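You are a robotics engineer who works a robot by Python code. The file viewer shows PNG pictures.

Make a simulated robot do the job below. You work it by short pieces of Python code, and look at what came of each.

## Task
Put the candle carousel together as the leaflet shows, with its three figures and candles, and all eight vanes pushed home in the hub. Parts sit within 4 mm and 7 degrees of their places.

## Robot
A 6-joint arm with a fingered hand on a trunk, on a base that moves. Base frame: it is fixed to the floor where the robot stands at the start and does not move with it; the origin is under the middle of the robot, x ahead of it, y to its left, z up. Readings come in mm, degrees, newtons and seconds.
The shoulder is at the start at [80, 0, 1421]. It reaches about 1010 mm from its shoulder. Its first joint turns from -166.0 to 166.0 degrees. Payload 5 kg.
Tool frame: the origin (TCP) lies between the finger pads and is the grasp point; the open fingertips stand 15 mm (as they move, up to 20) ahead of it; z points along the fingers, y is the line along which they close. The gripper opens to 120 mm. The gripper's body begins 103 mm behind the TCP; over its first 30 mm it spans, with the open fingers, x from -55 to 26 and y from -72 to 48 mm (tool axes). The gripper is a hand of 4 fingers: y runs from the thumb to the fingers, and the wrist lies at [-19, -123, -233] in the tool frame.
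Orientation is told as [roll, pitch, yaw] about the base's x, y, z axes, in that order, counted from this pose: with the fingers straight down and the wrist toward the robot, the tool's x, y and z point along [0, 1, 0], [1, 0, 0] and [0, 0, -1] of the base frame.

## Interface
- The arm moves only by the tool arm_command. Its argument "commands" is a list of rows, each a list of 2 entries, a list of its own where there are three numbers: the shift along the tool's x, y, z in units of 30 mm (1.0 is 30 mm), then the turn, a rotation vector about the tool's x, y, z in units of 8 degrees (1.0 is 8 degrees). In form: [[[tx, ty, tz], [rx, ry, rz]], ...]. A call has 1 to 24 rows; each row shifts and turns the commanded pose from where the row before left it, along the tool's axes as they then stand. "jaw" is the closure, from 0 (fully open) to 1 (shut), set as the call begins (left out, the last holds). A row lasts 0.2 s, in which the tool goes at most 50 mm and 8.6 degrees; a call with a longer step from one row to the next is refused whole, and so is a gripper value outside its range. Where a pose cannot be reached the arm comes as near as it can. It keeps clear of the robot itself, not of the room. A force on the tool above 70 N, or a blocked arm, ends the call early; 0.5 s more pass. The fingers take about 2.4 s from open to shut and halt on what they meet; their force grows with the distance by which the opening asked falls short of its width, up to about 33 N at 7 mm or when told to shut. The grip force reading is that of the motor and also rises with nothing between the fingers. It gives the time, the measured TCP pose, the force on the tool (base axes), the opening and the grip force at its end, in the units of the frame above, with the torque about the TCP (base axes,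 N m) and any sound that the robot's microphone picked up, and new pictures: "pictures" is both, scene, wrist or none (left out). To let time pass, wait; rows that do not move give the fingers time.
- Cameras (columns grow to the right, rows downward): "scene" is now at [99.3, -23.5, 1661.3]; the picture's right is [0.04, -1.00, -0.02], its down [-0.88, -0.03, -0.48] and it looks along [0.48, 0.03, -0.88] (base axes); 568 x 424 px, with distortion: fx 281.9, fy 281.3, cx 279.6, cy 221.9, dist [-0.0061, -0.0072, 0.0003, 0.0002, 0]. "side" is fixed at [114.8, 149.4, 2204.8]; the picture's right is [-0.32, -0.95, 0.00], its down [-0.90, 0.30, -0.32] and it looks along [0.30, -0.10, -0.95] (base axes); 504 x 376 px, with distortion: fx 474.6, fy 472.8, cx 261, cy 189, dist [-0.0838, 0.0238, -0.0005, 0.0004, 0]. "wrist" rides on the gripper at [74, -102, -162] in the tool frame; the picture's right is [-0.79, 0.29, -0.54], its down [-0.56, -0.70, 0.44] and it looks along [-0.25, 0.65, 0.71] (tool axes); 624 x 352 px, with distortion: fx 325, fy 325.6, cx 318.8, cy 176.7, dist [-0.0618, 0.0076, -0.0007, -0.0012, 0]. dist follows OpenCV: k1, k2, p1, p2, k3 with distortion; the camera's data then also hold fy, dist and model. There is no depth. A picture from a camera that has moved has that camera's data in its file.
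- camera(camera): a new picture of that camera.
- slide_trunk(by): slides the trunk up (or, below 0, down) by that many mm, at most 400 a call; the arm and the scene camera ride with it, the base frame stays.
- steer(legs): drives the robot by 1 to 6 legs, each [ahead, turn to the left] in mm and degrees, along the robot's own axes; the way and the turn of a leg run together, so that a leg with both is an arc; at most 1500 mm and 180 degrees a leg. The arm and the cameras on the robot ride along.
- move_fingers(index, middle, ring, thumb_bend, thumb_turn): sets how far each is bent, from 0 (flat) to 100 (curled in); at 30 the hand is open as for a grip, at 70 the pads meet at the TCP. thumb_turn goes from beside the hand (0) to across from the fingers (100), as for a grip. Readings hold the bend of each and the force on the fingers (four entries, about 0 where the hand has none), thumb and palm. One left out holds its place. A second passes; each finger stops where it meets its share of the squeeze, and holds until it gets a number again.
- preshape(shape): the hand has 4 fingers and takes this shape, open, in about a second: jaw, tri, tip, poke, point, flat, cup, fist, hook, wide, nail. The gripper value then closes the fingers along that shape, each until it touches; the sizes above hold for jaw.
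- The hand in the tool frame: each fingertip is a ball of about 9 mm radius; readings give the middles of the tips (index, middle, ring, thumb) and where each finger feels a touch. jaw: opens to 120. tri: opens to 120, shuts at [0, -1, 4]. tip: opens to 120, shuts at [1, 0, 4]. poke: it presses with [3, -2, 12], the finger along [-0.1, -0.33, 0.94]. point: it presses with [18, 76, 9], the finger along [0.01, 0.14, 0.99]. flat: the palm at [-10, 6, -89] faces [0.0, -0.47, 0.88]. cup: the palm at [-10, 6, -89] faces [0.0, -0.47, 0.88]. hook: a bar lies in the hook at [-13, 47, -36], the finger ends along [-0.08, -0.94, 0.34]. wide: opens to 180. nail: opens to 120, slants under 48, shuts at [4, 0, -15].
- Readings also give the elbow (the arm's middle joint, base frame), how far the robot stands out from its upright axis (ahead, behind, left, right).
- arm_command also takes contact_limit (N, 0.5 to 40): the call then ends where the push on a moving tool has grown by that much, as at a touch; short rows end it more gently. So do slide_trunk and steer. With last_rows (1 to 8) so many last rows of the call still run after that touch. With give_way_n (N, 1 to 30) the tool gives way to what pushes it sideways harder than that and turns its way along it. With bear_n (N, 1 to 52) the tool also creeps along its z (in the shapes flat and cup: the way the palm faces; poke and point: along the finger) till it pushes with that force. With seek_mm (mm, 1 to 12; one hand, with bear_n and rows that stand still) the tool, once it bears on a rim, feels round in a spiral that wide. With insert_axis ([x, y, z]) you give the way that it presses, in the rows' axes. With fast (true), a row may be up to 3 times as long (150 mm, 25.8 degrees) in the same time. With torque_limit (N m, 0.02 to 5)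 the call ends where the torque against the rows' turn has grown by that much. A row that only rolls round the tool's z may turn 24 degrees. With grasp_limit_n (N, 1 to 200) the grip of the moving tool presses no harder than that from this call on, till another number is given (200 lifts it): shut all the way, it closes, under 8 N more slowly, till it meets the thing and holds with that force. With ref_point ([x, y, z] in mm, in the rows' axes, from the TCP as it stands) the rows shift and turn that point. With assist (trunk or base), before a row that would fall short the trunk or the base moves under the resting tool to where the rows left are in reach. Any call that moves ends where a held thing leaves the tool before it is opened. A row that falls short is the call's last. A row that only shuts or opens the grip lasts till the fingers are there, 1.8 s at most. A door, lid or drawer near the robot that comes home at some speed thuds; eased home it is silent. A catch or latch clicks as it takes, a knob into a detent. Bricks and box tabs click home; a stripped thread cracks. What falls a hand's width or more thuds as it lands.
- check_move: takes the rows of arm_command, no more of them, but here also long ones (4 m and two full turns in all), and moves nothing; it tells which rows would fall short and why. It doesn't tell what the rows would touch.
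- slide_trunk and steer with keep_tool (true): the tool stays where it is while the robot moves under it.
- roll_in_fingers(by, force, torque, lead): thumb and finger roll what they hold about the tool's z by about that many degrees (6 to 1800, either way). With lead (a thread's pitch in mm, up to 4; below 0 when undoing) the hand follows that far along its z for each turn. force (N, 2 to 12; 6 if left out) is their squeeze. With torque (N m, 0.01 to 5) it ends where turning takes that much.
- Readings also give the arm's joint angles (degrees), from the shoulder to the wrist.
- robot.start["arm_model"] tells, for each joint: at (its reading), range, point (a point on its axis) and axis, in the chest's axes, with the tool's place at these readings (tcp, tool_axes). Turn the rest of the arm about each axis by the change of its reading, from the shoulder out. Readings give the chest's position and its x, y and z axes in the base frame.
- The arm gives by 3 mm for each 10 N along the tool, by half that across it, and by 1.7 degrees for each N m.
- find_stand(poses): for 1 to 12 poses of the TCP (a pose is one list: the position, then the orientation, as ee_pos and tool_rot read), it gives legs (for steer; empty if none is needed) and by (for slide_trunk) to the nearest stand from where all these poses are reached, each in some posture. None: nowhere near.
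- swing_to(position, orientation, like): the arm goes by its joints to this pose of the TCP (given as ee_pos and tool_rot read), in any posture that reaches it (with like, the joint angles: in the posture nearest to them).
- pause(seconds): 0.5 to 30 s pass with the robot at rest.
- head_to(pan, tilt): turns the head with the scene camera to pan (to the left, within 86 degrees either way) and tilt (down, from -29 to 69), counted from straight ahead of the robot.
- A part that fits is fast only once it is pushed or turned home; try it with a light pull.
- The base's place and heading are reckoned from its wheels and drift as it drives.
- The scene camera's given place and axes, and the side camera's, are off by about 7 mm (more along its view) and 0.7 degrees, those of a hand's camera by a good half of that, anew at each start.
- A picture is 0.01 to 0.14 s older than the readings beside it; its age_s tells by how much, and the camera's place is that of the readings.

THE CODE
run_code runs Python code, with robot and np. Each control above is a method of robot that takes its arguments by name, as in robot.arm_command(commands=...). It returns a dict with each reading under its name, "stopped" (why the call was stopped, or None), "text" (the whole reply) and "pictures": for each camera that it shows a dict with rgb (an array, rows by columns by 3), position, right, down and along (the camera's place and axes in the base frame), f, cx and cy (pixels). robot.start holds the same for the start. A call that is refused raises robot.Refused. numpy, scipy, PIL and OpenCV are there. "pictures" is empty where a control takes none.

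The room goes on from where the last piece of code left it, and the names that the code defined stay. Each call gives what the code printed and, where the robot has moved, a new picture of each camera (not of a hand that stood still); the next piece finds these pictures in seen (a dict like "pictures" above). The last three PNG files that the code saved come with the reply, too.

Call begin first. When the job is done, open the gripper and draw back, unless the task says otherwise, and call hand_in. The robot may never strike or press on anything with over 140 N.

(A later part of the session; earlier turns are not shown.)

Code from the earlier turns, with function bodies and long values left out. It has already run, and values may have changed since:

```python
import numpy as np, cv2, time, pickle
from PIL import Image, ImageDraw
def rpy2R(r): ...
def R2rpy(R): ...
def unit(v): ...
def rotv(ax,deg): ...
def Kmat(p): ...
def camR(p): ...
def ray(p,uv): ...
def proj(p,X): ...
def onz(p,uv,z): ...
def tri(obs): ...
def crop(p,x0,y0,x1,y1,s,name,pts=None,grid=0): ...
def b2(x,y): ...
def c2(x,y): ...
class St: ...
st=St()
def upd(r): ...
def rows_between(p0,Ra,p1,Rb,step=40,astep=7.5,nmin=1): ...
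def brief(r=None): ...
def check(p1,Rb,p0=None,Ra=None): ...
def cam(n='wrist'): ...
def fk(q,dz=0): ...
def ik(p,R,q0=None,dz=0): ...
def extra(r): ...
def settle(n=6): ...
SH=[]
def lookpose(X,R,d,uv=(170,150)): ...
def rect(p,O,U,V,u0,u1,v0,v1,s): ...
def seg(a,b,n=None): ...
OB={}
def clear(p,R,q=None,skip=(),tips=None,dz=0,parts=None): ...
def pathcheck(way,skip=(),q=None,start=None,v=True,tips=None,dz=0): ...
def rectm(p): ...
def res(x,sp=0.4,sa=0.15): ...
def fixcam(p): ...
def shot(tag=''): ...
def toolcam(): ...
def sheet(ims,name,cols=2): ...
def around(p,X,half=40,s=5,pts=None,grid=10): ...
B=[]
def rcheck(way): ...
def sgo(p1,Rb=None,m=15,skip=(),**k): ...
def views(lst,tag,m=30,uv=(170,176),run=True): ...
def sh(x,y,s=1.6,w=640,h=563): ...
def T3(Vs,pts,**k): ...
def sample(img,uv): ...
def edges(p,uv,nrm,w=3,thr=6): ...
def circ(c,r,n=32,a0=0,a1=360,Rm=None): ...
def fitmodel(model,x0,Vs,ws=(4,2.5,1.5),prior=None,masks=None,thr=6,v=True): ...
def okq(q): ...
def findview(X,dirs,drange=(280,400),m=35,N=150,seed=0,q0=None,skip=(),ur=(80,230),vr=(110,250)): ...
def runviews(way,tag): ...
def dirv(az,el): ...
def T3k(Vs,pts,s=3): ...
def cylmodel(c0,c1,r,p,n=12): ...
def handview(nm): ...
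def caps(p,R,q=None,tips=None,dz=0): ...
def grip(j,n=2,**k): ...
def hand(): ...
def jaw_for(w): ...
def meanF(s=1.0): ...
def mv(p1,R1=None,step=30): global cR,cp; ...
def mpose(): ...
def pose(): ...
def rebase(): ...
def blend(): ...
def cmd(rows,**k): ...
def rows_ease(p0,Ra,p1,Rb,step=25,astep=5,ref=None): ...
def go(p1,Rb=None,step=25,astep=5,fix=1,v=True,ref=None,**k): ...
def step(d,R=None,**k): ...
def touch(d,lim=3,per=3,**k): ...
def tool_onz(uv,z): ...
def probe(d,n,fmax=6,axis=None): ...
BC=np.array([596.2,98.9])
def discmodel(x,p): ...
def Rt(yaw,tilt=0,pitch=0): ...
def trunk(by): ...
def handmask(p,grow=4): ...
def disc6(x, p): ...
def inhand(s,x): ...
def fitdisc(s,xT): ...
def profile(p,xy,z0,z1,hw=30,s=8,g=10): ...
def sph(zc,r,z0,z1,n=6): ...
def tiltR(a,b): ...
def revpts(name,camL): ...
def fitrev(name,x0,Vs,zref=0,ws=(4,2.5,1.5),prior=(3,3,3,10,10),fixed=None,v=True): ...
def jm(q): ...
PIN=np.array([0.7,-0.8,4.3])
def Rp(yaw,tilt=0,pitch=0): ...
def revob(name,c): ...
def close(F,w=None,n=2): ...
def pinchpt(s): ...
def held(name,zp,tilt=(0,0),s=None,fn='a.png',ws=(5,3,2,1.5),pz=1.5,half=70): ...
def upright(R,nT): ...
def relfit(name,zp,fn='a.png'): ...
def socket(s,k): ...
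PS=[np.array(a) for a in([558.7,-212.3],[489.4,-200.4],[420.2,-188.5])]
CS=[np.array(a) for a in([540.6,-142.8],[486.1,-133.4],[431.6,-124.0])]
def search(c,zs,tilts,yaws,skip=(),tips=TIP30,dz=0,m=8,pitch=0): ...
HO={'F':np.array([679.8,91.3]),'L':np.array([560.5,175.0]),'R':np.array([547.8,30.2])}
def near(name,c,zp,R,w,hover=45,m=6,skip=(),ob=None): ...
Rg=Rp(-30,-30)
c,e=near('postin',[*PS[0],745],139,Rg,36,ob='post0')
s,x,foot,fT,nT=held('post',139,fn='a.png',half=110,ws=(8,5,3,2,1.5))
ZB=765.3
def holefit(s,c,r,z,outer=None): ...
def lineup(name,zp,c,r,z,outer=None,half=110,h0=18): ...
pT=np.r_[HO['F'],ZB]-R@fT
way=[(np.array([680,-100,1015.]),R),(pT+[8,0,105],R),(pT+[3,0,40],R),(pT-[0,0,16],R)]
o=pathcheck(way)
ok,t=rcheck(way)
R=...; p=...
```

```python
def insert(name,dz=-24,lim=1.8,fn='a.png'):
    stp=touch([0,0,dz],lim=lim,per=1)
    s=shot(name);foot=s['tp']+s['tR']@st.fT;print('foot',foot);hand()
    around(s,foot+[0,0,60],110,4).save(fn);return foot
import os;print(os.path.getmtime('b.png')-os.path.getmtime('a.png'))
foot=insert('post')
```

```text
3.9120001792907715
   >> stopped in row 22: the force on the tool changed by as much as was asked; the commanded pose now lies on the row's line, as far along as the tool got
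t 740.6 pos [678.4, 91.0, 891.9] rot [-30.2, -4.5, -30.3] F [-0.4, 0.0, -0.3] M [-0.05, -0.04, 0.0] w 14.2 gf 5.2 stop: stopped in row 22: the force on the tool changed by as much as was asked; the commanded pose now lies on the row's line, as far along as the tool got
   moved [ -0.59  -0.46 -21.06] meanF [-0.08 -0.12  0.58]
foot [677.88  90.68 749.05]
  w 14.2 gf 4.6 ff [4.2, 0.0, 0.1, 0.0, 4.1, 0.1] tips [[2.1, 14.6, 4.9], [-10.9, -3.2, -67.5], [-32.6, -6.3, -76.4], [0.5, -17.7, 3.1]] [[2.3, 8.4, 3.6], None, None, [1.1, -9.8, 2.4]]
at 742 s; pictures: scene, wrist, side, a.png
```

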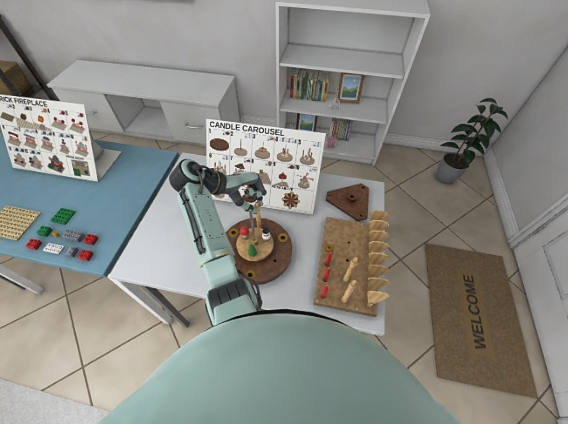

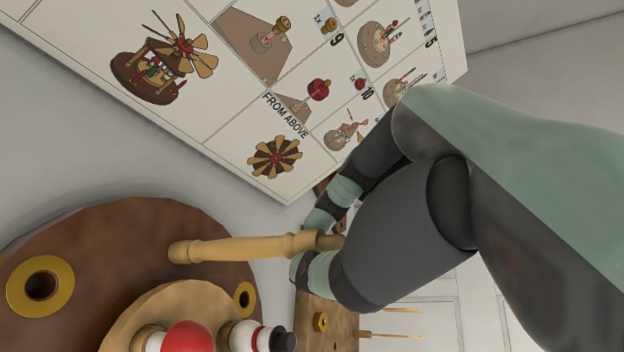

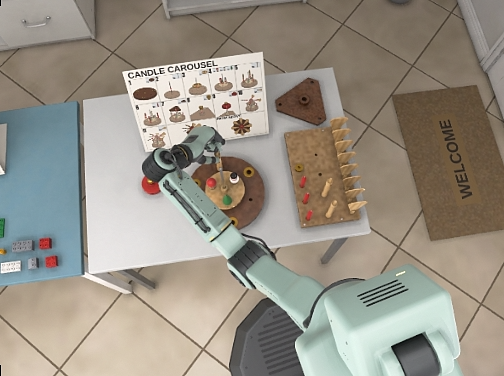

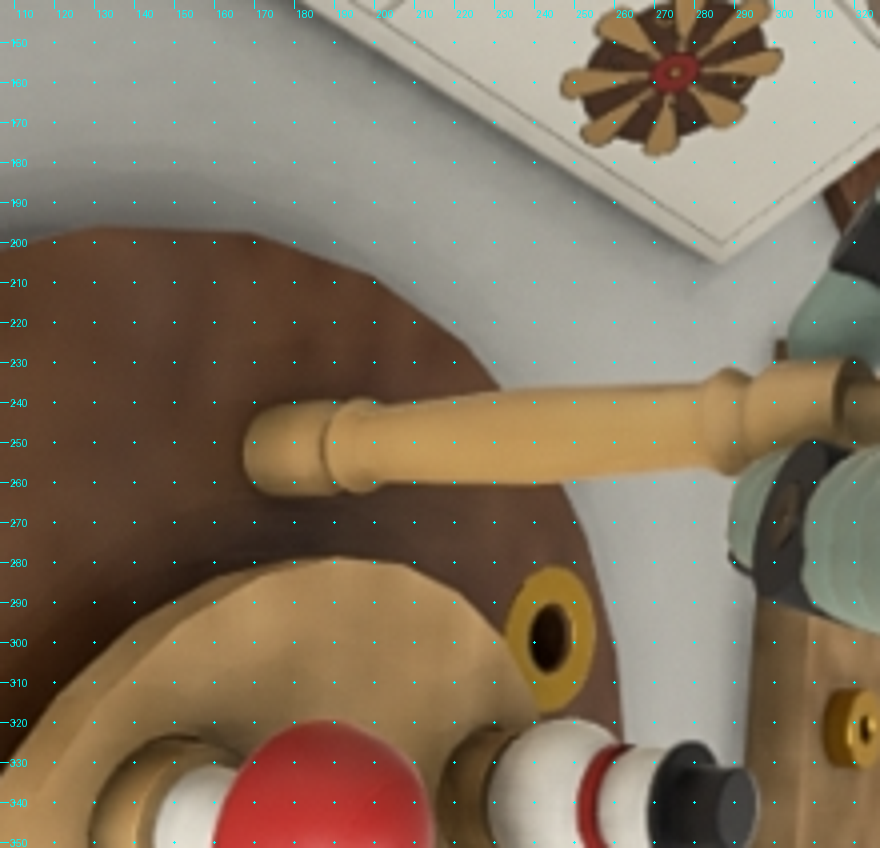

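```python
def release(w=36,up=45,back=8):
    step([0,0,0.4],v=False);grip(jaw_for(w),n=3)
    p,R=pose();go(p+[0,0,up]-R[:,2]*back,step=7,fix=0)
def travel(way,m=12,step=18,skip=(),astep=4):
    way=[(np.array(p,float),R) for p,R in way]
    o=pathcheck(way,skip=skip);ok,t=rcheck(way)
    assert ok,t
    assert min(a[0][0] for a in o)>m and max(a[1] for a in o)<1.5
    for p,R in way: go(p,R,step=step,astep=astep,fix=0,v=False)
    brief()
release();OB['postF']=revob('post',[*HO['F'],749.3])
s=shot('postF');x,m=fitrev('postin',[*HO['F'],749.3,0,0],[s],prior=(1,1,1,3,3))
Rg=Rp(30,-15);p,R=pose()
travel([(p+[0,0,90],R),([620,-100,1030],Rp(0,-20)),([500,-200,975],Rg)])
c,e=near('postin',[*PS[1],745],139,Rg,36,ob='post1')
```

```text
w 37.2 gf 0.1 ff [0.1, 0.0, 0.1, 0.1, 0.0, 0.0] tips [[0.2, 26.9, 4.8], [-9.7, -5.1, -56.0], [-33.2, -8.1, -66.1], [-0.3, -28.7, 3.7]] 
t 747.9 pos [679.0, 94.4, 945.2] rot [-30.2, -4.5, -30.3] F [0.5, 0.3, -0.2] M [0.02, 0.02, 0.0] w 37.2 gf 0.0 stop: None
fit [679.3   89.2  749.31   0.4   -0.01] med [0.2]
[ 680.06   94.75 1033.94] [-30.2  -4.5 -30.3] clear (49.4, 'th', 'rod') ikerr 0.0 jump 3 [ -25.83   38.42    0.     88.94  -55.53 -110.95   18.06]
[ 620. -100. 1030.] [-19.98  -3.34  -0.81] clear (60.3, 'th', 'rod') ikerr 0.0 jump 7 [   5.37   19.97    0.    126.53  -13.06 -102.71  -18.7 ]
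[ 500. -200.  975.] [-14.97  -3.26  28.9 ] clear (54.9, 'th', 'post1') ikerr 0.0 jump 8 [  40.36    9.71    0.    130.39   33.89 -106.62  -54.1 ]
t 759.5 pos [500.0, -202.7, 979.1] rot [-14.8, -3.3, 29.2] F [-0.5, 0.1, -0.6] M [0.0, -0.01, 0.03] w 37.2 gf 0.0 stop: None
[ 489.67 -199.75  933.37] [-14.97  -3.26  28.9 ] clear (42.8, 'th', 'post2') ikerr 0.0 jump 3 [  37.77    4.36    0.    128.87   30.59 -100.16  -57.06]
[ 489.67 -199.75  888.37] [-14.97  -3.26  28.9 ] clear (23.7, 'th', 'post2') ikerr 0.0 jump 4 [ 37.86   0.68   0.   124.33  30.16 -93.09 -61.31]
t 763.0 pos [490.2, -201.4, 935.2] rot [-14.9, -3.3, 29.2] F [0.1, -0.6, 1.0] M [-0.02, -0.02, 0.02] w 37.2 gf 0.1 stop: None
fit [ 490.36 -199.41  744.97    0.03    0.  ] med [0.23]
hover err [ 0.96  0.99 -0.03]
t 767.1 pos [491.9, -199.7, 886.4] rot [-14.9, -3.3, 29.2] F [-0.4, 0.1, -0.6] M [0.0, 0.0, -0.01] w 37.2 gf 0.0 stop: None
fit [ 490.17 -198.87  883.82    0.16    0.24] med [0.23]
pinch err [-0.59  1.94  1.17]
at 767 s; pictures: scene, wrist, side, a.png
```

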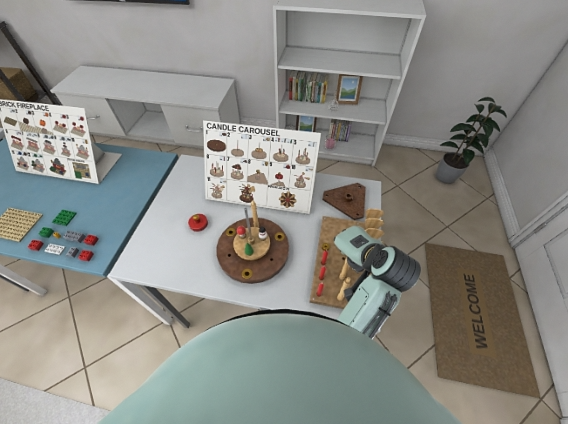

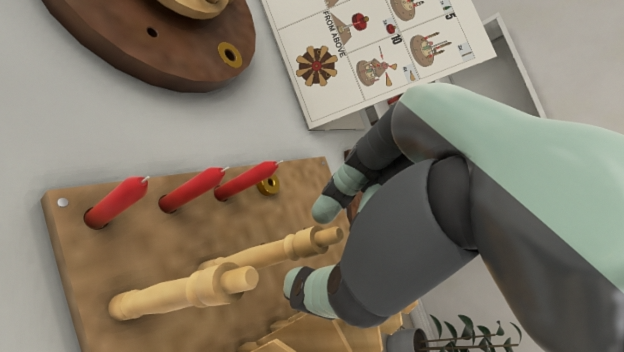

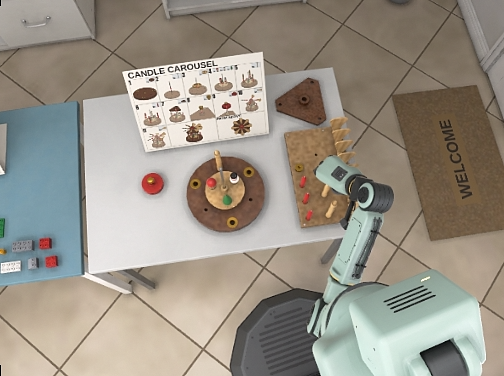

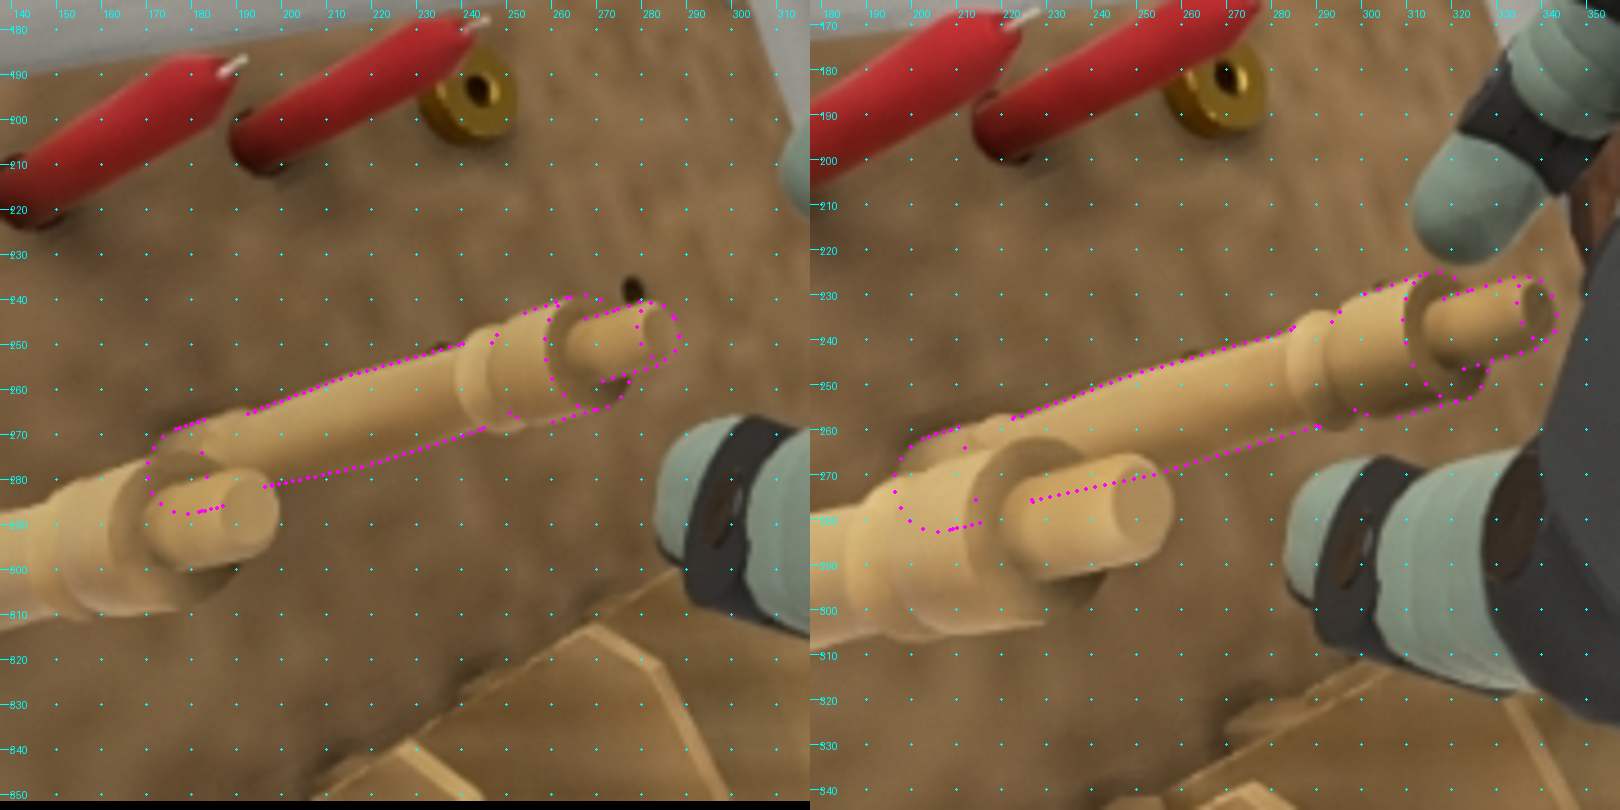

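```python
x,m=fitrev('postin',[*PS[2],745,0,0],SH[-2:],prior=(4,4,.15,.1,.1));PS[2]=x[:2]
step(e*[.75,.75,0])
close(5,w=25)
assert min(st.r['finger forces'][0],st.r['finger forces'][4])>2
touch([0,0,24],lim=2.5,per=1.5);hand()
step([0,0,25],step=5,fix=0);step([0,0,90],step=12)
s,x,foot,st.fT,st.nT=held('post',139,fn='a.png',half=110,ws=(8,5,3,2,1.5))
```

```text
fit [ 421.16 -186.83  744.93    0.05   -0.13] med [0.53, 0.46]
t 768.4 pos [489.9, -200.4, 887.2] rot [-14.9, -3.3, 29.2] F [-0.2, 0.4, 0.0] M [0.01, 0.01, -0.02] w 37.2 gf 0.1 stop: None
  w 25.5 gf 0.0 ff [0.1, 0.0, 0.1, 0.0, 0.0, 0.0] tips [[1.2, 21.1, 5.0], [-12.2, -3.6, -55.4], [-32.8, -8.6, -64.8], [-0.3, -22.5, 3.1]] 
  w 13.1 gf 4.5 ff [4.7, 0.0, 0.1, 0.0, 4.6, 0.0] tips [[2.2, 14.1, 5.1], [-10.6, -3.7, -61.7], [-32.8, -7.4, -71.5], [0.4, -17.5, 2.6]] [[3.1, 7.8, 5.0], None, None, [-0.3, -10.0, 4.1]]
  w 13.4 gf 5.2 ff [4.9, 0.0, 0.0, 0.1, 4.9, 0.0] tips [[2.2, 14.1, 5.1], [-10.9, -4.3, -67.2], [-32.6, -6.9, -75.5], [0.8, -18.0, 3.1]] [[2.6, 8.0, 5.5], None, None, [0.2, -10.3, 3.9]]
t 777.3 pos [489.4, -198.2, 911.7] rot [-14.9, -3.3, 28.8] F [-0.4, -0.5, -0.2] M [0.0, -0.02, -0.06] w 13.4 gf 4.7 stop: None
   moved [-0.7   0.31 23.76] meanF [-0.09 -0.37 -0.21]
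  w 13.4 gf 5.2 ff [5.0, 0.1, 0.0, 0.1, 4.9, 0.0] tips [[1.4, 15.5, 5.9], [-10.9, -4.3, -67.2], [-32.6, -6.9, -75.5], [0.8, -18.0, 3.1]] [[1.8, 7.2, 6.0], None, None, [1.3, -10.2, 4.0]]
t 780.7 pos [491.2, -198.9, 936.3] rot [-14.8, -3.3, 28.8] F [-0.4, -0.4, -0.4] M [0.01, -0.04, -0.02] w 13.4 gf 5.0 stop: None
t 784.9 pos [489.5, -198.3, 1026.9] rot [-14.8, -3.3, 28.8] F [-0.7, 0.4, -0.3] M [-0.02, 0.01, 0.04] w 12.3 gf 5.1 stop: None
fit [ 488.46 -198.29 1024.58    0.3    -0.46] med [0.21]
held: off [-0.57  0.53  2.47] tilt [ 0.3  -0.46] foot [ 489.57 -197.56  885.59]
at 785 s; pictures: scene, wrist, side, a.png
```

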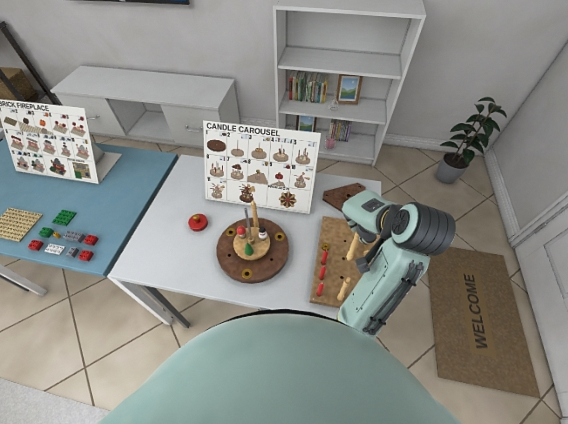

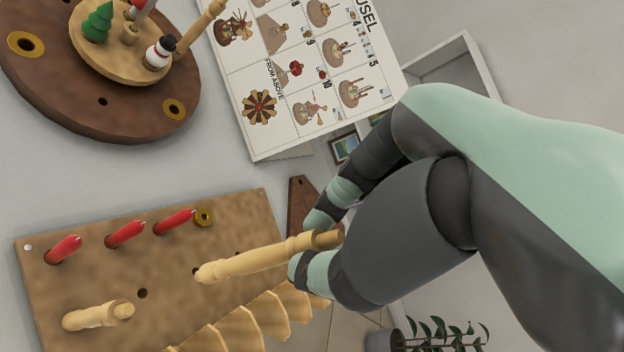

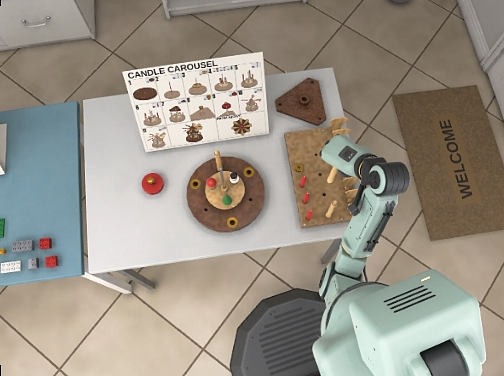

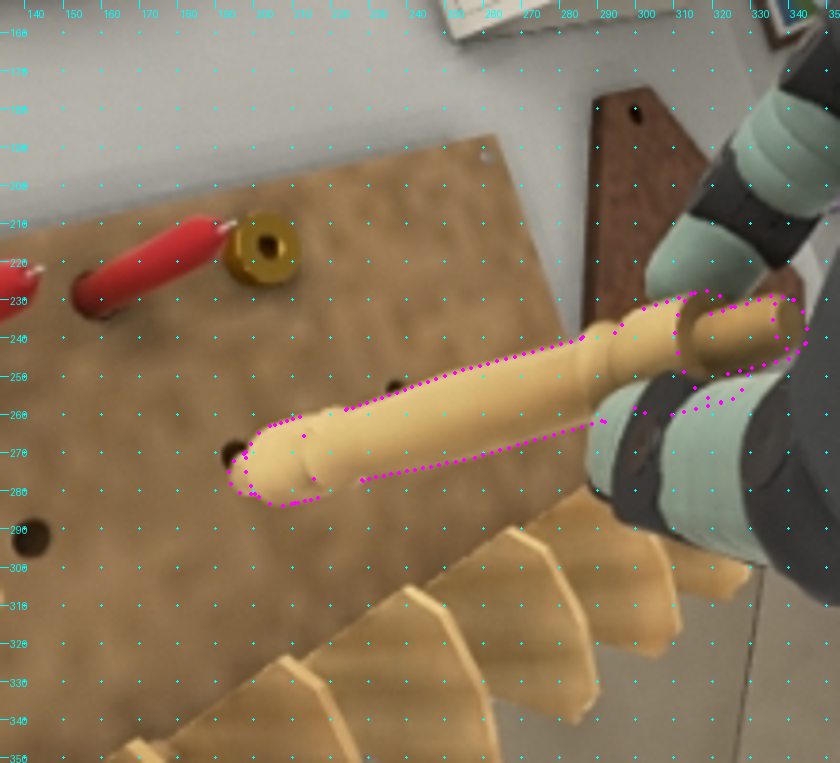

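```python
R=upright(Rp(30,-15),st.nT);pT=np.r_[HO['L'],ZB]-R@st.fT
travel([([530,-70,1020],R),([505,-20,985],R),([495,100,975],R),([520,190,965],R),(pT+[0,0,40],R)],step=14)
lineup('post',137.8,HO['L'],5.35,ZB)
```

```text
[ 530.  -70. 1020.] [-14.92  -2.77  28.89] clear (117.0, 'th', 'post2') ikerr 0.0 jump 5 [  14.32   11.78    0.    138.75   17.13 -110.35  -36.36]
[505. -20. 985.] [-14.92  -2.77  28.89] clear (96.2, 'f0', 'rod') ikerr 0.0 jump 4 [   6.      3.06    0.    141.62   10.98 -103.6   -33.33]
[495. 100. 975.] [-14.92  -2.77  28.89] clear (63.0, 'f0', 'rod') ikerr 0.0 jump 6 [ -17.93    1.82    0.    140.25   -5.34 -100.32  -18.95]
[520. 190. 965.] [-14.92  -2.77  28.89] clear (61.6, 'f2', 'rod') ikerr 0.0 jump 5 [-30.72   7.83   0.   129.86 -13.77 -97.38 -10.01]
[562.59 175.35 946.52] [-14.92  -2.77  28.89] clear (53.7, 'f2', 'rod') ikerr 0.0 jump 3 [-25.53   9.73   0.   123.31 -10.28 -92.09 -12.62]
t 804.3 pos [563.8, 176.2, 944.4] rot [-15.1, -2.7, 28.9] F [0.2, 0.1, -0.7] M [-0.02, 0.0, -0.01] w 12.9 gf 4.7 stop: None
t 808.0 pos [563.0, 176.0, 923.1] rot [-15.1, -2.7, 28.8] F [-0.5, -0.4, 0.2] M [0.01, 0.0, -0.04] w 12.9 gf 5.3 stop: None
fit [561.76 175.98 919.03   0.07  -0.5 ] med [0.21]
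held: off [-0.56  1.28  0.76] tilt [ 0.07 -0.5 ] foot [562.98 176.14 781.23]
fit [560.33 175.42] med [0.14]
hole [560.33 175.42 765.3 ] d [ -2.65  -0.72 -15.93]
t 809.6 pos [561.9, 175.1, 921.2] rot [-15.1, -2.7, 28.8] F [0.5, 0.1, -0.6] M [0.03, -0.03, -0.02] w 12.9 gf 4.5 stop: None
fit [560.27 175.11 917.63   0.16  -0.32] med [0.24]
held: off [-0.39  1.16  0.95] tilt [ 0.16 -0.32] foot [561.05 175.5  779.83]
fit [560.56 175.48] med [0.19]
hole [560.56 175.48 765.3 ] d [ -0.49  -0.02 -14.53]
t 812.5 pos [560.9, 174.7, 910.7] rot [-15.1, -2.7, 28.8] F [0.3, 0.4, -0.1] M [0.02, -0.02, 0.03] w 12.9 gf 5.2 stop: None
at 813 s; pictures: scene, wrist, side, a.png
```

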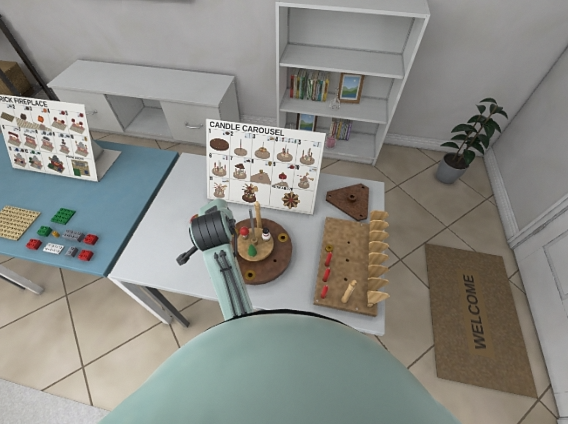

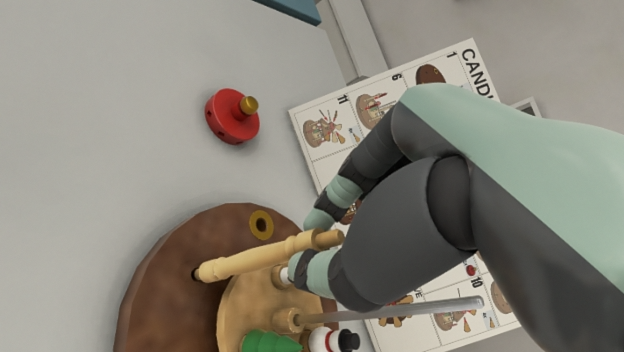

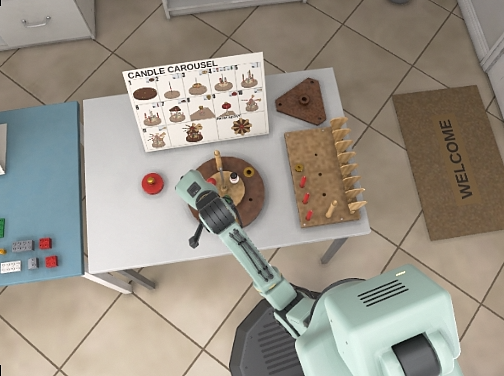

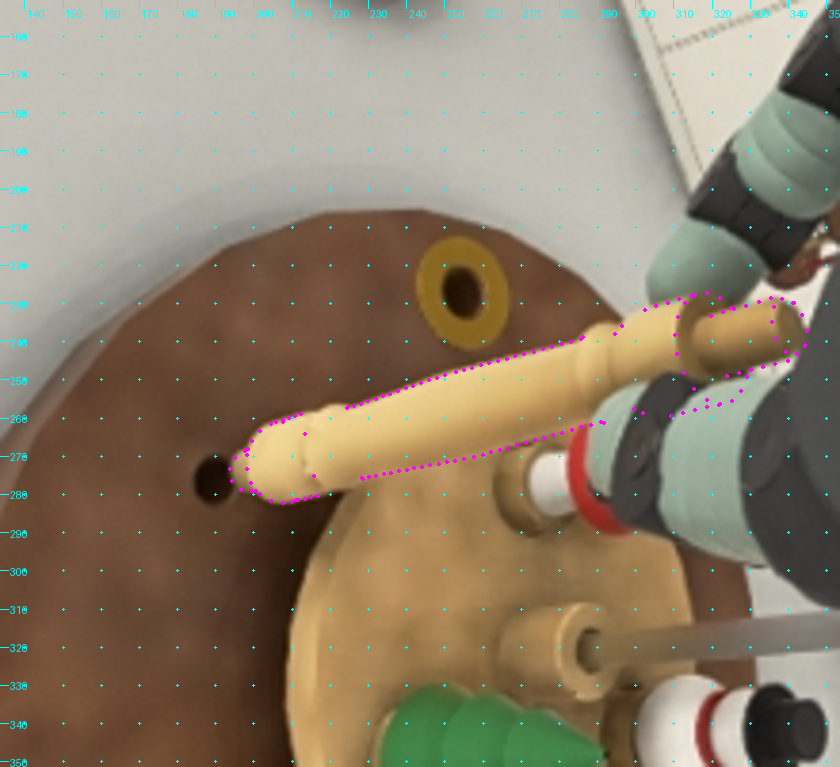

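```python
foot=insert('post',fn='c.png')
assert foot[2]<751.5
release();OB['postL']=revob('post',[*HO['L'],749.3])
s=shot('postL');x,m=fitrev('postin',[*HO['L'],749.3,0,0],[s],prior=(1,1,1,3,3))
OB['post2']=revob('post',[*PS[2],745])
print(search(PS[2],[884,930,1000],(-30,-15,-5),range(-90,151,10),skip=('post2',)))
print(search(HO['R'],[888,930],(-30,-15,-5),range(-90,151,15)))
```

```text
>> stopped in row 21: the force on the tool changed by as much as was asked; the commanded pose now lies on the row's line, as far along as the tool got
t 817.2 pos [559.8, 174.9, 892.0] rot [-15.1, -2.7, 28.8] F [0.1, 0.5, -0.3] M [-0.01, -0.02, 0.0] w 13.0 gf 5.1 stop: stopped in row 21: the force on the tool changed by as much as was asked; the commanded pose now lies on the row's line, as far along as the tool got
   moved [ -0.26   0.23 -19.04] meanF [ 0.19 -0.21 -0.01]
foot [559.55 174.98 750.55]
  w 13.0 gf 5.6 ff [5.0, 0.0, 0.1, 0.0, 5.0, 0.0] tips [[0.5, 14.4, 4.6], [-10.9, -4.3, -67.2], [-32.6, -6.9, -75.5], [0.7, -17.9, 2.2]] [[2.2, 8.2, 4.9], None, None, [1.0, -10.4, 3.5]]
  w 34.7 gf 0.2 ff [0.0, 0.0, 0.0, 0.1, 0.0, 0.0] tips [[1.4, 27.9, 5.0], [-11.1, -5.5, -56.1], [-33.1, -7.8, -64.8], [0.4, -29.1, 3.8]] 
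t 825.9 pos [561.0, 176.1, 942.2] rot [-15.1, -2.7, 28.8] F [0.6, 0.0, 0.6] M [-0.02, -0.03, -0.01] w 34.7 gf 0.0 stop: None
fit [560.87 174.84 750.16   0.16  -0.18] med [0.16]
[(-30, -40, 32, 0), (-30, 50, 22, -2), (-15, 20, 34, -2), (-5, 0, 42, -3)]
[(-30, 15, 10, 3), (-30, 30, 11, 1), (-30, 45, 20, 0), (-30, 60, 35, 2), (-30, 75, 41, 6), (-30, 90, 44, 9), (-30, 105, 47, 0), (-15, -45, 27, -2), (-15, -30, 28, 6), (-15, -15, 25, 10), (-15, 0, 24, 7), (-15, 15, 22, 5), (-15, 30, 17, 5), (-15, 45, 17, 7), (-15, 60, 26, 11), (-15, 75, 37, 5), (-15, 90, 34, -2), (-5, -45, 48, 2), (-5, -30, 48, 9), (-5, -15, 44, 8), (-5, 0, 40, 6), (-5, 15, 33, 7), (-5, 30, 23, 9), (-5, 45, 17, 12), (-5, 60, 22, 6), (-5, 75, 33, -1)]
at 826 s; pictures: scene, wrist, side, c.png
```

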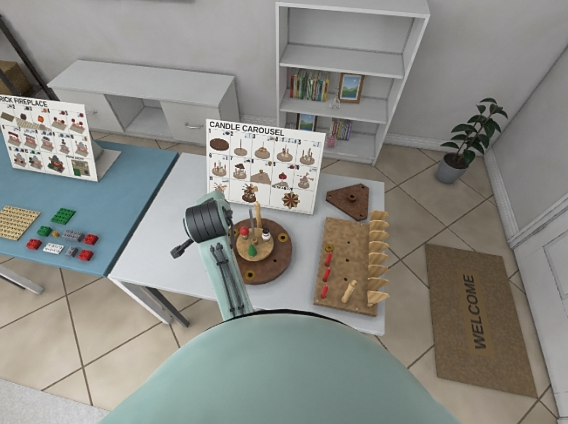

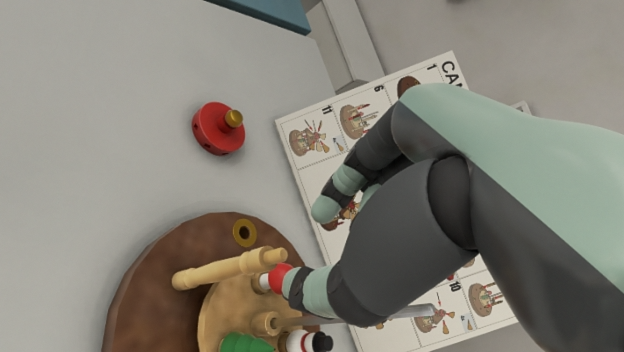

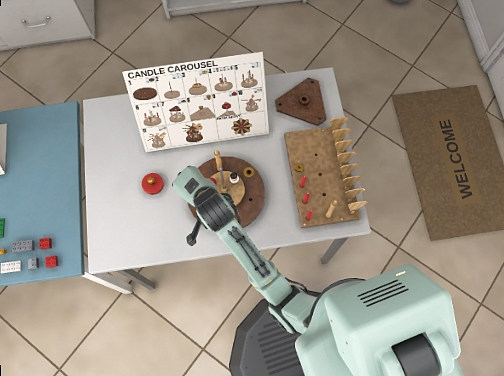

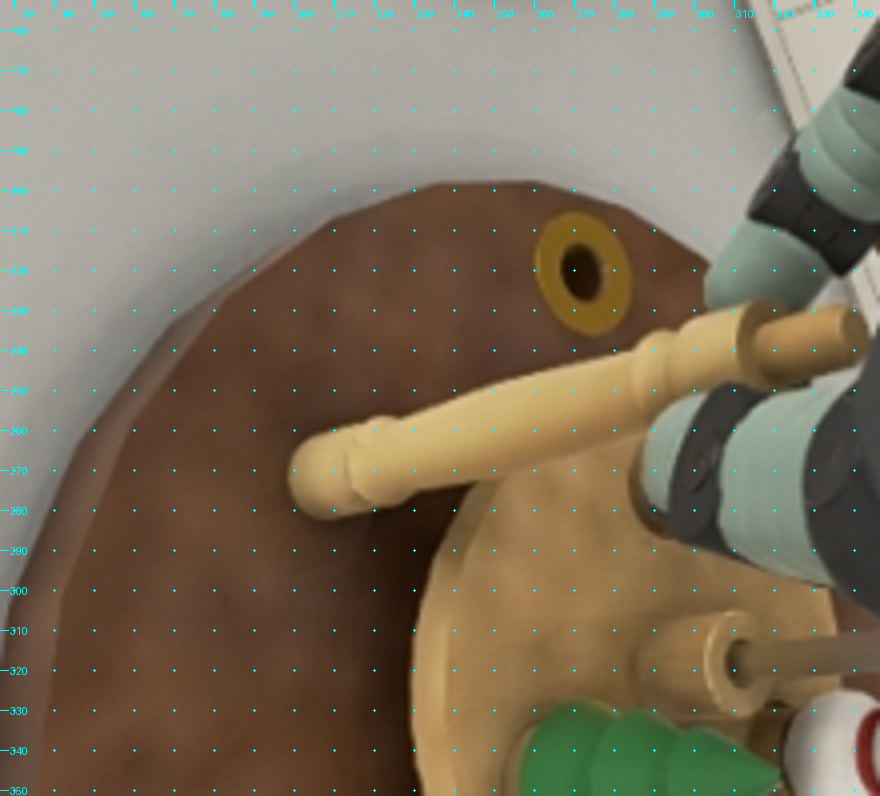

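```python
for dz in (0,-50):
    print('dz',dz)
    print(' post2',search(PS[2],[884,925],(-30,-15),range(-90,121,15),skip=('post2',),dz=dz))
    for i in (0,2): print(' cand',i,search(CS[i],[822,860],(-30,-15),range(-90,121,15),skip=('post2','cand%d'%i),dz=dz))
CU={'L':np.array([654.8,182.2]),'R':np.array([639.1,6.3]),'N':np.array([494.4,108.1])}
OB['postR']=revob('post',[*HO['R'],749.3])
for k,c in CU.items(): print(k,search(c,[825,865],(-30,-15,8),range(-90,121,15)))
del OB['postR']
```

```text
dz 0
 post2 [(-30, -60, 23, 0), (-30, -45, 30, 2), (-30, 60, 19, 2), (-15, -60, 23, 3), (-15, -45, 28, -1), (-15, 30, 29, 1), (-15, 45, 23, 1)]
 cand 0 [(-30, -60, 28, 5), (-30, -45, 22, 14), (-30, -30, 16, 10), (-30, -15, 11, 5), (-30, 45, 15, 2), (-30, 60, 27, 7), (-30, 75, 36, 12), (-30, 90, 20, 3), (-15, -75, 32, 2), (-15, -60, 28, 10), (-15, -45, 22, 11), (-15, -30, 15, 7), (-15, -15, 9, 4), (-15, 30, 15, 7), (-15, 45, 24, 11), (-15, 60, 33, 12), (-15, 75, 42, 3)]
 cand 2 [(-30, -60, 14, 0), (-30, 75, 42, -1), (-15, -60, 22, 1), (-15, 60, 30, 2)]
dz -50
 post2 [(-30, -45, 30, 3), (-30, -30, 35, 0), (-30, 45, 23, 0), (-15, -45, 28, 0), (-15, 15, 36, -1), (-15, 30, 29, 1)]
 cand 0 [(-30, -60, 28, 0), (-30, -45, 22, 9), (-30, -30, 16, 12), (-30, -15, 11, 7), (-30, 45, 15, 4), (-30, 60, 27, 9), (-30, 75, 36, 8), (-30, 90, 20, -1), (-15, -60, 28, 4), (-15, -45, 22, 12), (-15, -30, 15, 10), (-15, -15, 9, 7), (-15, 30, 15, 9), (-15, 45, 24, 13), (-15, 60, 33, 6), (-15, 75, 42, -3)]
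 cand 2 [(-30, 75, 42, 0), (-15, -60, 22, 0), (-15, -45, 11, -2), (-15, 45, 25, -1), (-15, 60, 30, -1)]
L [(-30, -45, 39, 5), (-30, -30, 40, 11), (-30, -15, 34, 19), (-30, 0, 28, 27), (-30, 15, 21, 23), (-30, 30, 12, 18), (-15, -60, 32, 1), (-15, -45, 37, 8), (-15, -30, 36, 15), (-15, -15, 34, 22), (-15, 0, 26, 24), (-15, 15, 18, 21), (-15, 30, 14, 20), (-15, 105, 10, 14), (-15, 120, 17, 7), (8, -75, 12, 3), (8, -60, 13, 11), (8, -45, 15, 19), (8, -30, 16, 22), (8, -15, 17, 20), (8, 105, 20, 6), (8, 120, 27, 3)]
R [(-30, 15, 9, 12), (-15, -15, 10, 18), (-15, 0, 16, 15), (-15, 15, 18, 14), (-15, 30, 22, 14), (-15, 45, 19, 16), (-15, 60, 21, 20), (-15, 75, 10, 17), (8, -15, 20, 14), (8, 0, 27, 15), (8, 15, 38, 18), (8, 30, 41, 22), (8, 45, 29, 19), (8, 60, 21, 12), (8, 75, 21, 6), (8, 90, 10, 0)]
N [(-30, 0, 10, 4), (-30, 15, 13, -2), (-30, 90, 42, -1), (-30, 105, 37, 4), (-30, 120, 31, 1), (-15, 60, 28, -1), (-15, 75, 33, 3), (-15, 90, 34, 7), (-15, 105, 34, 1), (8, -60, 21, 2), (8, -45, 22, 2), (8, -30, 14, -2), (8, 15, 9, -3), (8, 30, 11, 1), (8, 75, 10, 3)]
at 826 s; pictures: none, as the robot has not moved
```

```python
p,R=pose()
travel([(p+[0,20,90],R),([600,100,1060],Rp(0,-10))])
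a=upd(robot.head_to(pan=85,tilt=50))['pictures']['scene'];b=upd(robot.head_to(pan=-85,tilt=50))['pictures']['scene'];upd(robot.head_to(pan=2,tilt=55))
sheet([Image.fromarray(a['rgb']),Image.fromarray(b['rgb'])],'a.png')
```

```text
[ 558.73  196.5  1034.62] [-15.1  -2.7  28.8] clear (52.9, 'th', 'postL') ikerr 0.0 jump 6 [ -27.05   18.65    0.    131.59  -11.68 -108.42  -14.5 ]
[ 600.  100. 1060.] [-9.96 -3.15 -1.38] clear (66.4, 'f0', 'rod') ikerr 0.0 jump 3 [ -18.36   24.33    0.    128.61  -22.55 -114.      0.13]
t 832.3 pos [602.4, 100.8, 1059.2] rot [-10.1, -3.0, -0.9] F [0.3, -0.3, 0.5] M [0.01, 0.03, 0.03] w 34.7 gf 0.1 stop: None
at 839 s; pictures: scene, wrist, side, a.png
```

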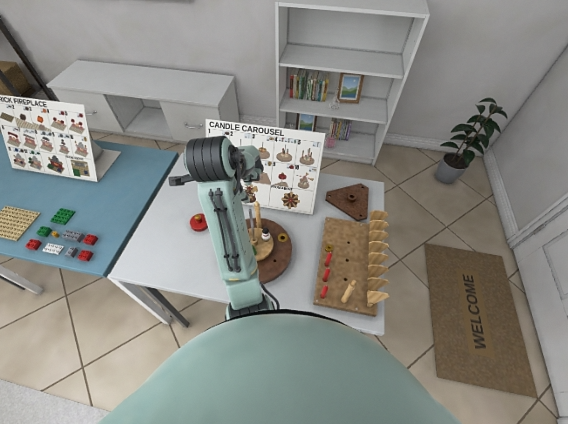

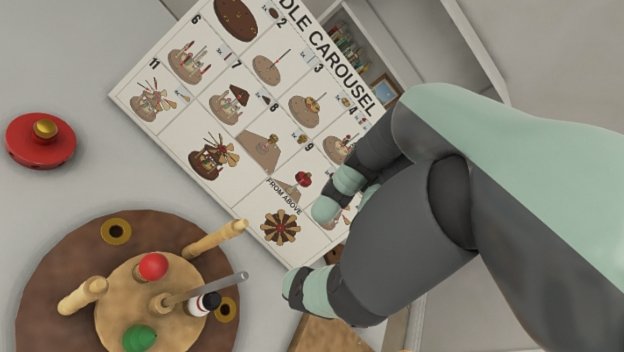

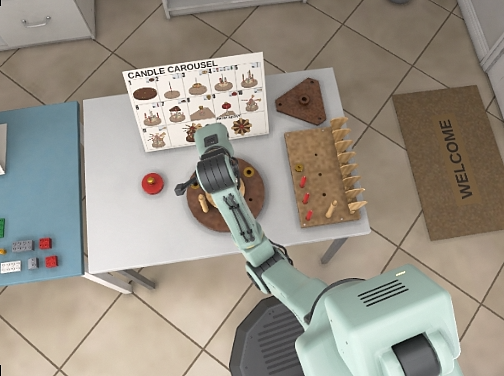

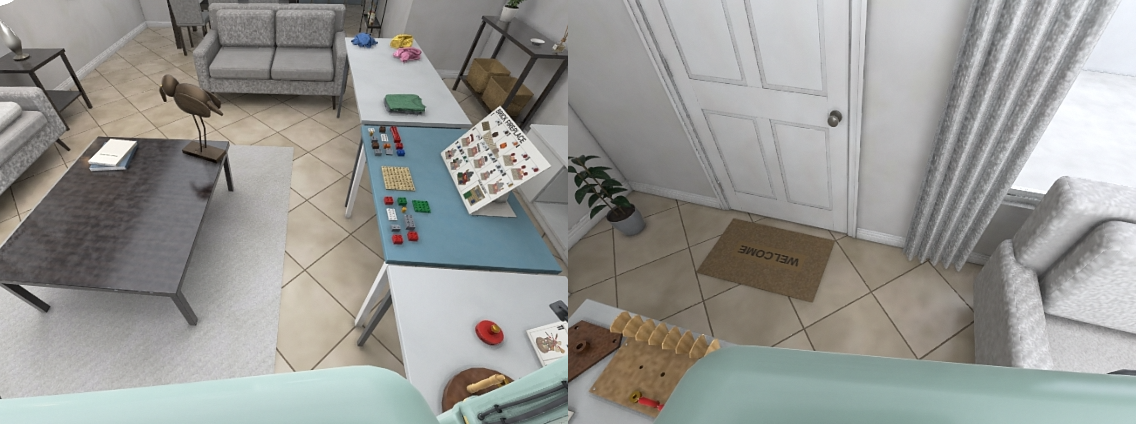

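```python
print('table leg',onz(a,(193,324),0),onz(a,(47,315),0),'rug edge',onz(a,(277,370),0),onz(a,(292,148),0))
for z in (0,300,600): print('chair',z,onz(b,(407,280),z),onz(b,(407,365),z),onz(b,(445,245),z),onz(b,(480,365),z))
crop(b,330,150,568,400,4,'a.png',grid=25)
```

```text
table leg [-408.18  716.39    0.  ] [-1285.74   845.5     -0.  ] rug edge [ 54.17 433.56   0.  ] [ 354.88 2350.82    0.  ]
chair 0 [ -701.08 -1021.42     0.  ] [-600.22 -510.25    0.  ] [-1026.46 -1326.83     0.  ] [-989.77 -541.64    0.  ]
chair 300 [-560.97 -846.94  300.  ] [-478.86 -430.77  300.  ] [ -825.88 -1095.59   300.  ] [-796.01 -456.32  300.  ]
chair 600 [-420.86 -672.46  600.  ] [-357.49 -351.29  600.  ] [-625.3  -864.35  600.  ] [-602.24 -371.01  600.  ]
at 839 s; pictures: a.png
```

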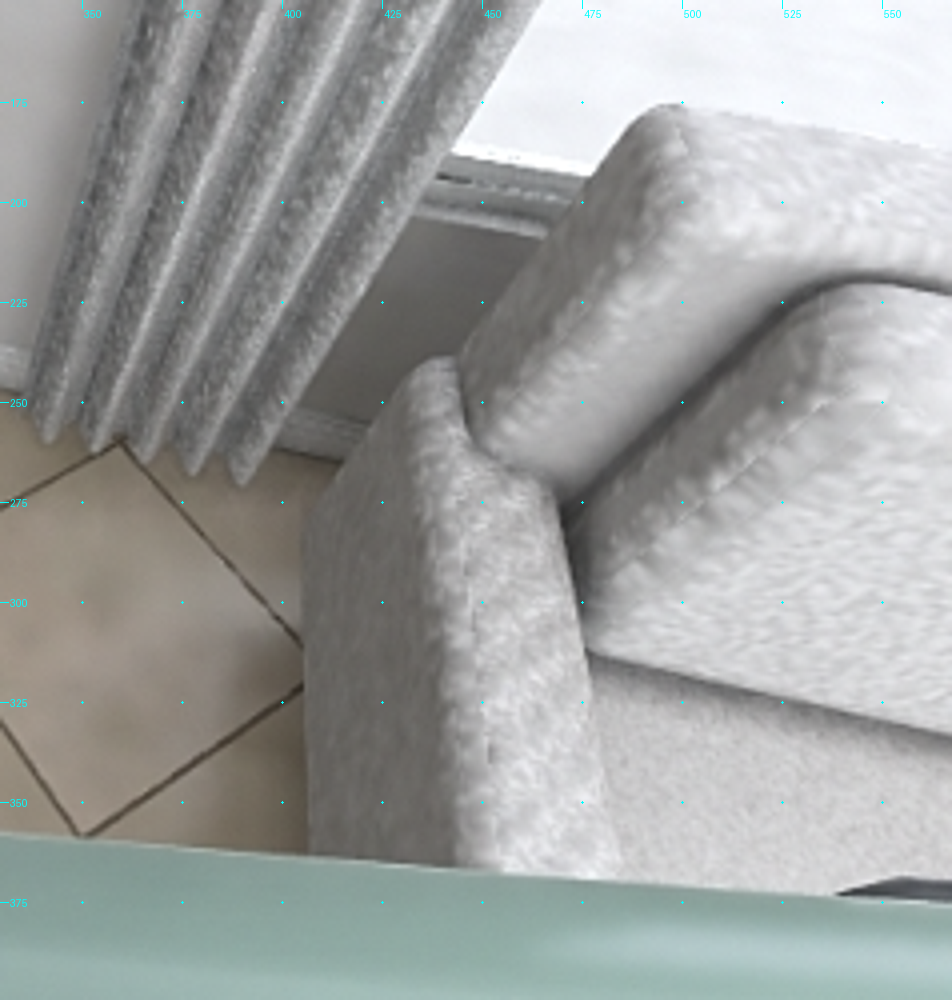

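```python
def drive(legs,**k):
    r=upd(robot.steer(legs=legs,**k));extra(r);settle();rebase();brief();print(st.r['robot x, y, heading'],st.r['joint angles'])
s0=shot('reg')
drive([[-70,0]])
step([0,0,-2])
def basefit(Vs,x0=None,names='LRN',holes=''):
    def m(x,p):
        M=[]
        for k in names:
            a=np.radians(x[2]+{'L':0,'N':120,'R':240}[k]);c=[x[0]+102.1*np.cos(a),x[1]+102.1*np.sin(a),766.4];M+=[circ(c,17,36),circ(c,8,16)]
        for k in holes:
            a=np.radians(x[2]+{'F':-60,'L':60,'R':180}[k]);M+=[circ([x[0]+84*np.cos(a),x[1]+84*np.sin(a),765.3],5.35,16)]
        return np.vstack([a[0] for a in M]),np.vstack([a[1] for a in M])
    x=fitmodel(m,[*BC,54.8] if x0 is None else x0,Vs,ws=(5,3,2,1.5));return x,(lambda p:m(x,p)[0])
x,m=basefit(B[:4],holes='FLR')
RG=[shot('reg')]
sgo([540,20,1020],Rp(10,0));RG.append(shot('reg'))
sgo([520,0,980],Rp(-10,10));RG.append(shot('reg'))
for p in RG: basefit([p],holes='R')
x,m=basefit(RG,holes='R')
sheet([crop(p,0,100,350,352,2,None,pts=proj(p,m(p))) for p in RG],'a.png')
```

```text
t 843.3 pos [534.2, 97.7, 1060.1] rot [-10.0, -3.1, -1.6] F [-0.3, 0.3, 0.1] M [-0.03, -0.01, -0.02] w 34.7 gf 0.1 stop: None
[-70.3, -0.1, -0.1] [-18.6, 24.5, 0.0, 128.1, -22.8, -113.7, 0.4]
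t 844.4 pos [533.5, 98.3, 1058.6] rot [-10.0, -3.1, -1.6] F [0.1, 0.2, 0.4] M [0.0, -0.01, 0.0] w 34.7 gf 0.1 stop: None
fit [596.03  98.75  54.84] med [0.28, 0.56, 0.26, 0.41]
t 847.9 pos [538.5, 18.9, 1019.9] rot [-0.3, -2.9, 7.8] F [0.0, 0.2, -0.2] M [-0.02, 0.04, -0.01] w 34.7 gf 0.1 stop: None
t 851.6 pos [520.5, 1.5, 981.3] rot [10.0, -2.7, -12.6] F [0.8, -0.3, 0.5] M [0.02, -0.03, -0.02] w 34.7 gf 0.1 stop: None
fit [596.48  99.05  54.8 ] med [0.17]
fit [597.12  98.01  54.79] med [0.18]
fit [597.26  97.98  54.71] med [0.2]
fit [597.04  98.23  54.78] med [0.51, 0.23, 0.24]
at 852 s; pictures: scene, wrist, side, a.png
```

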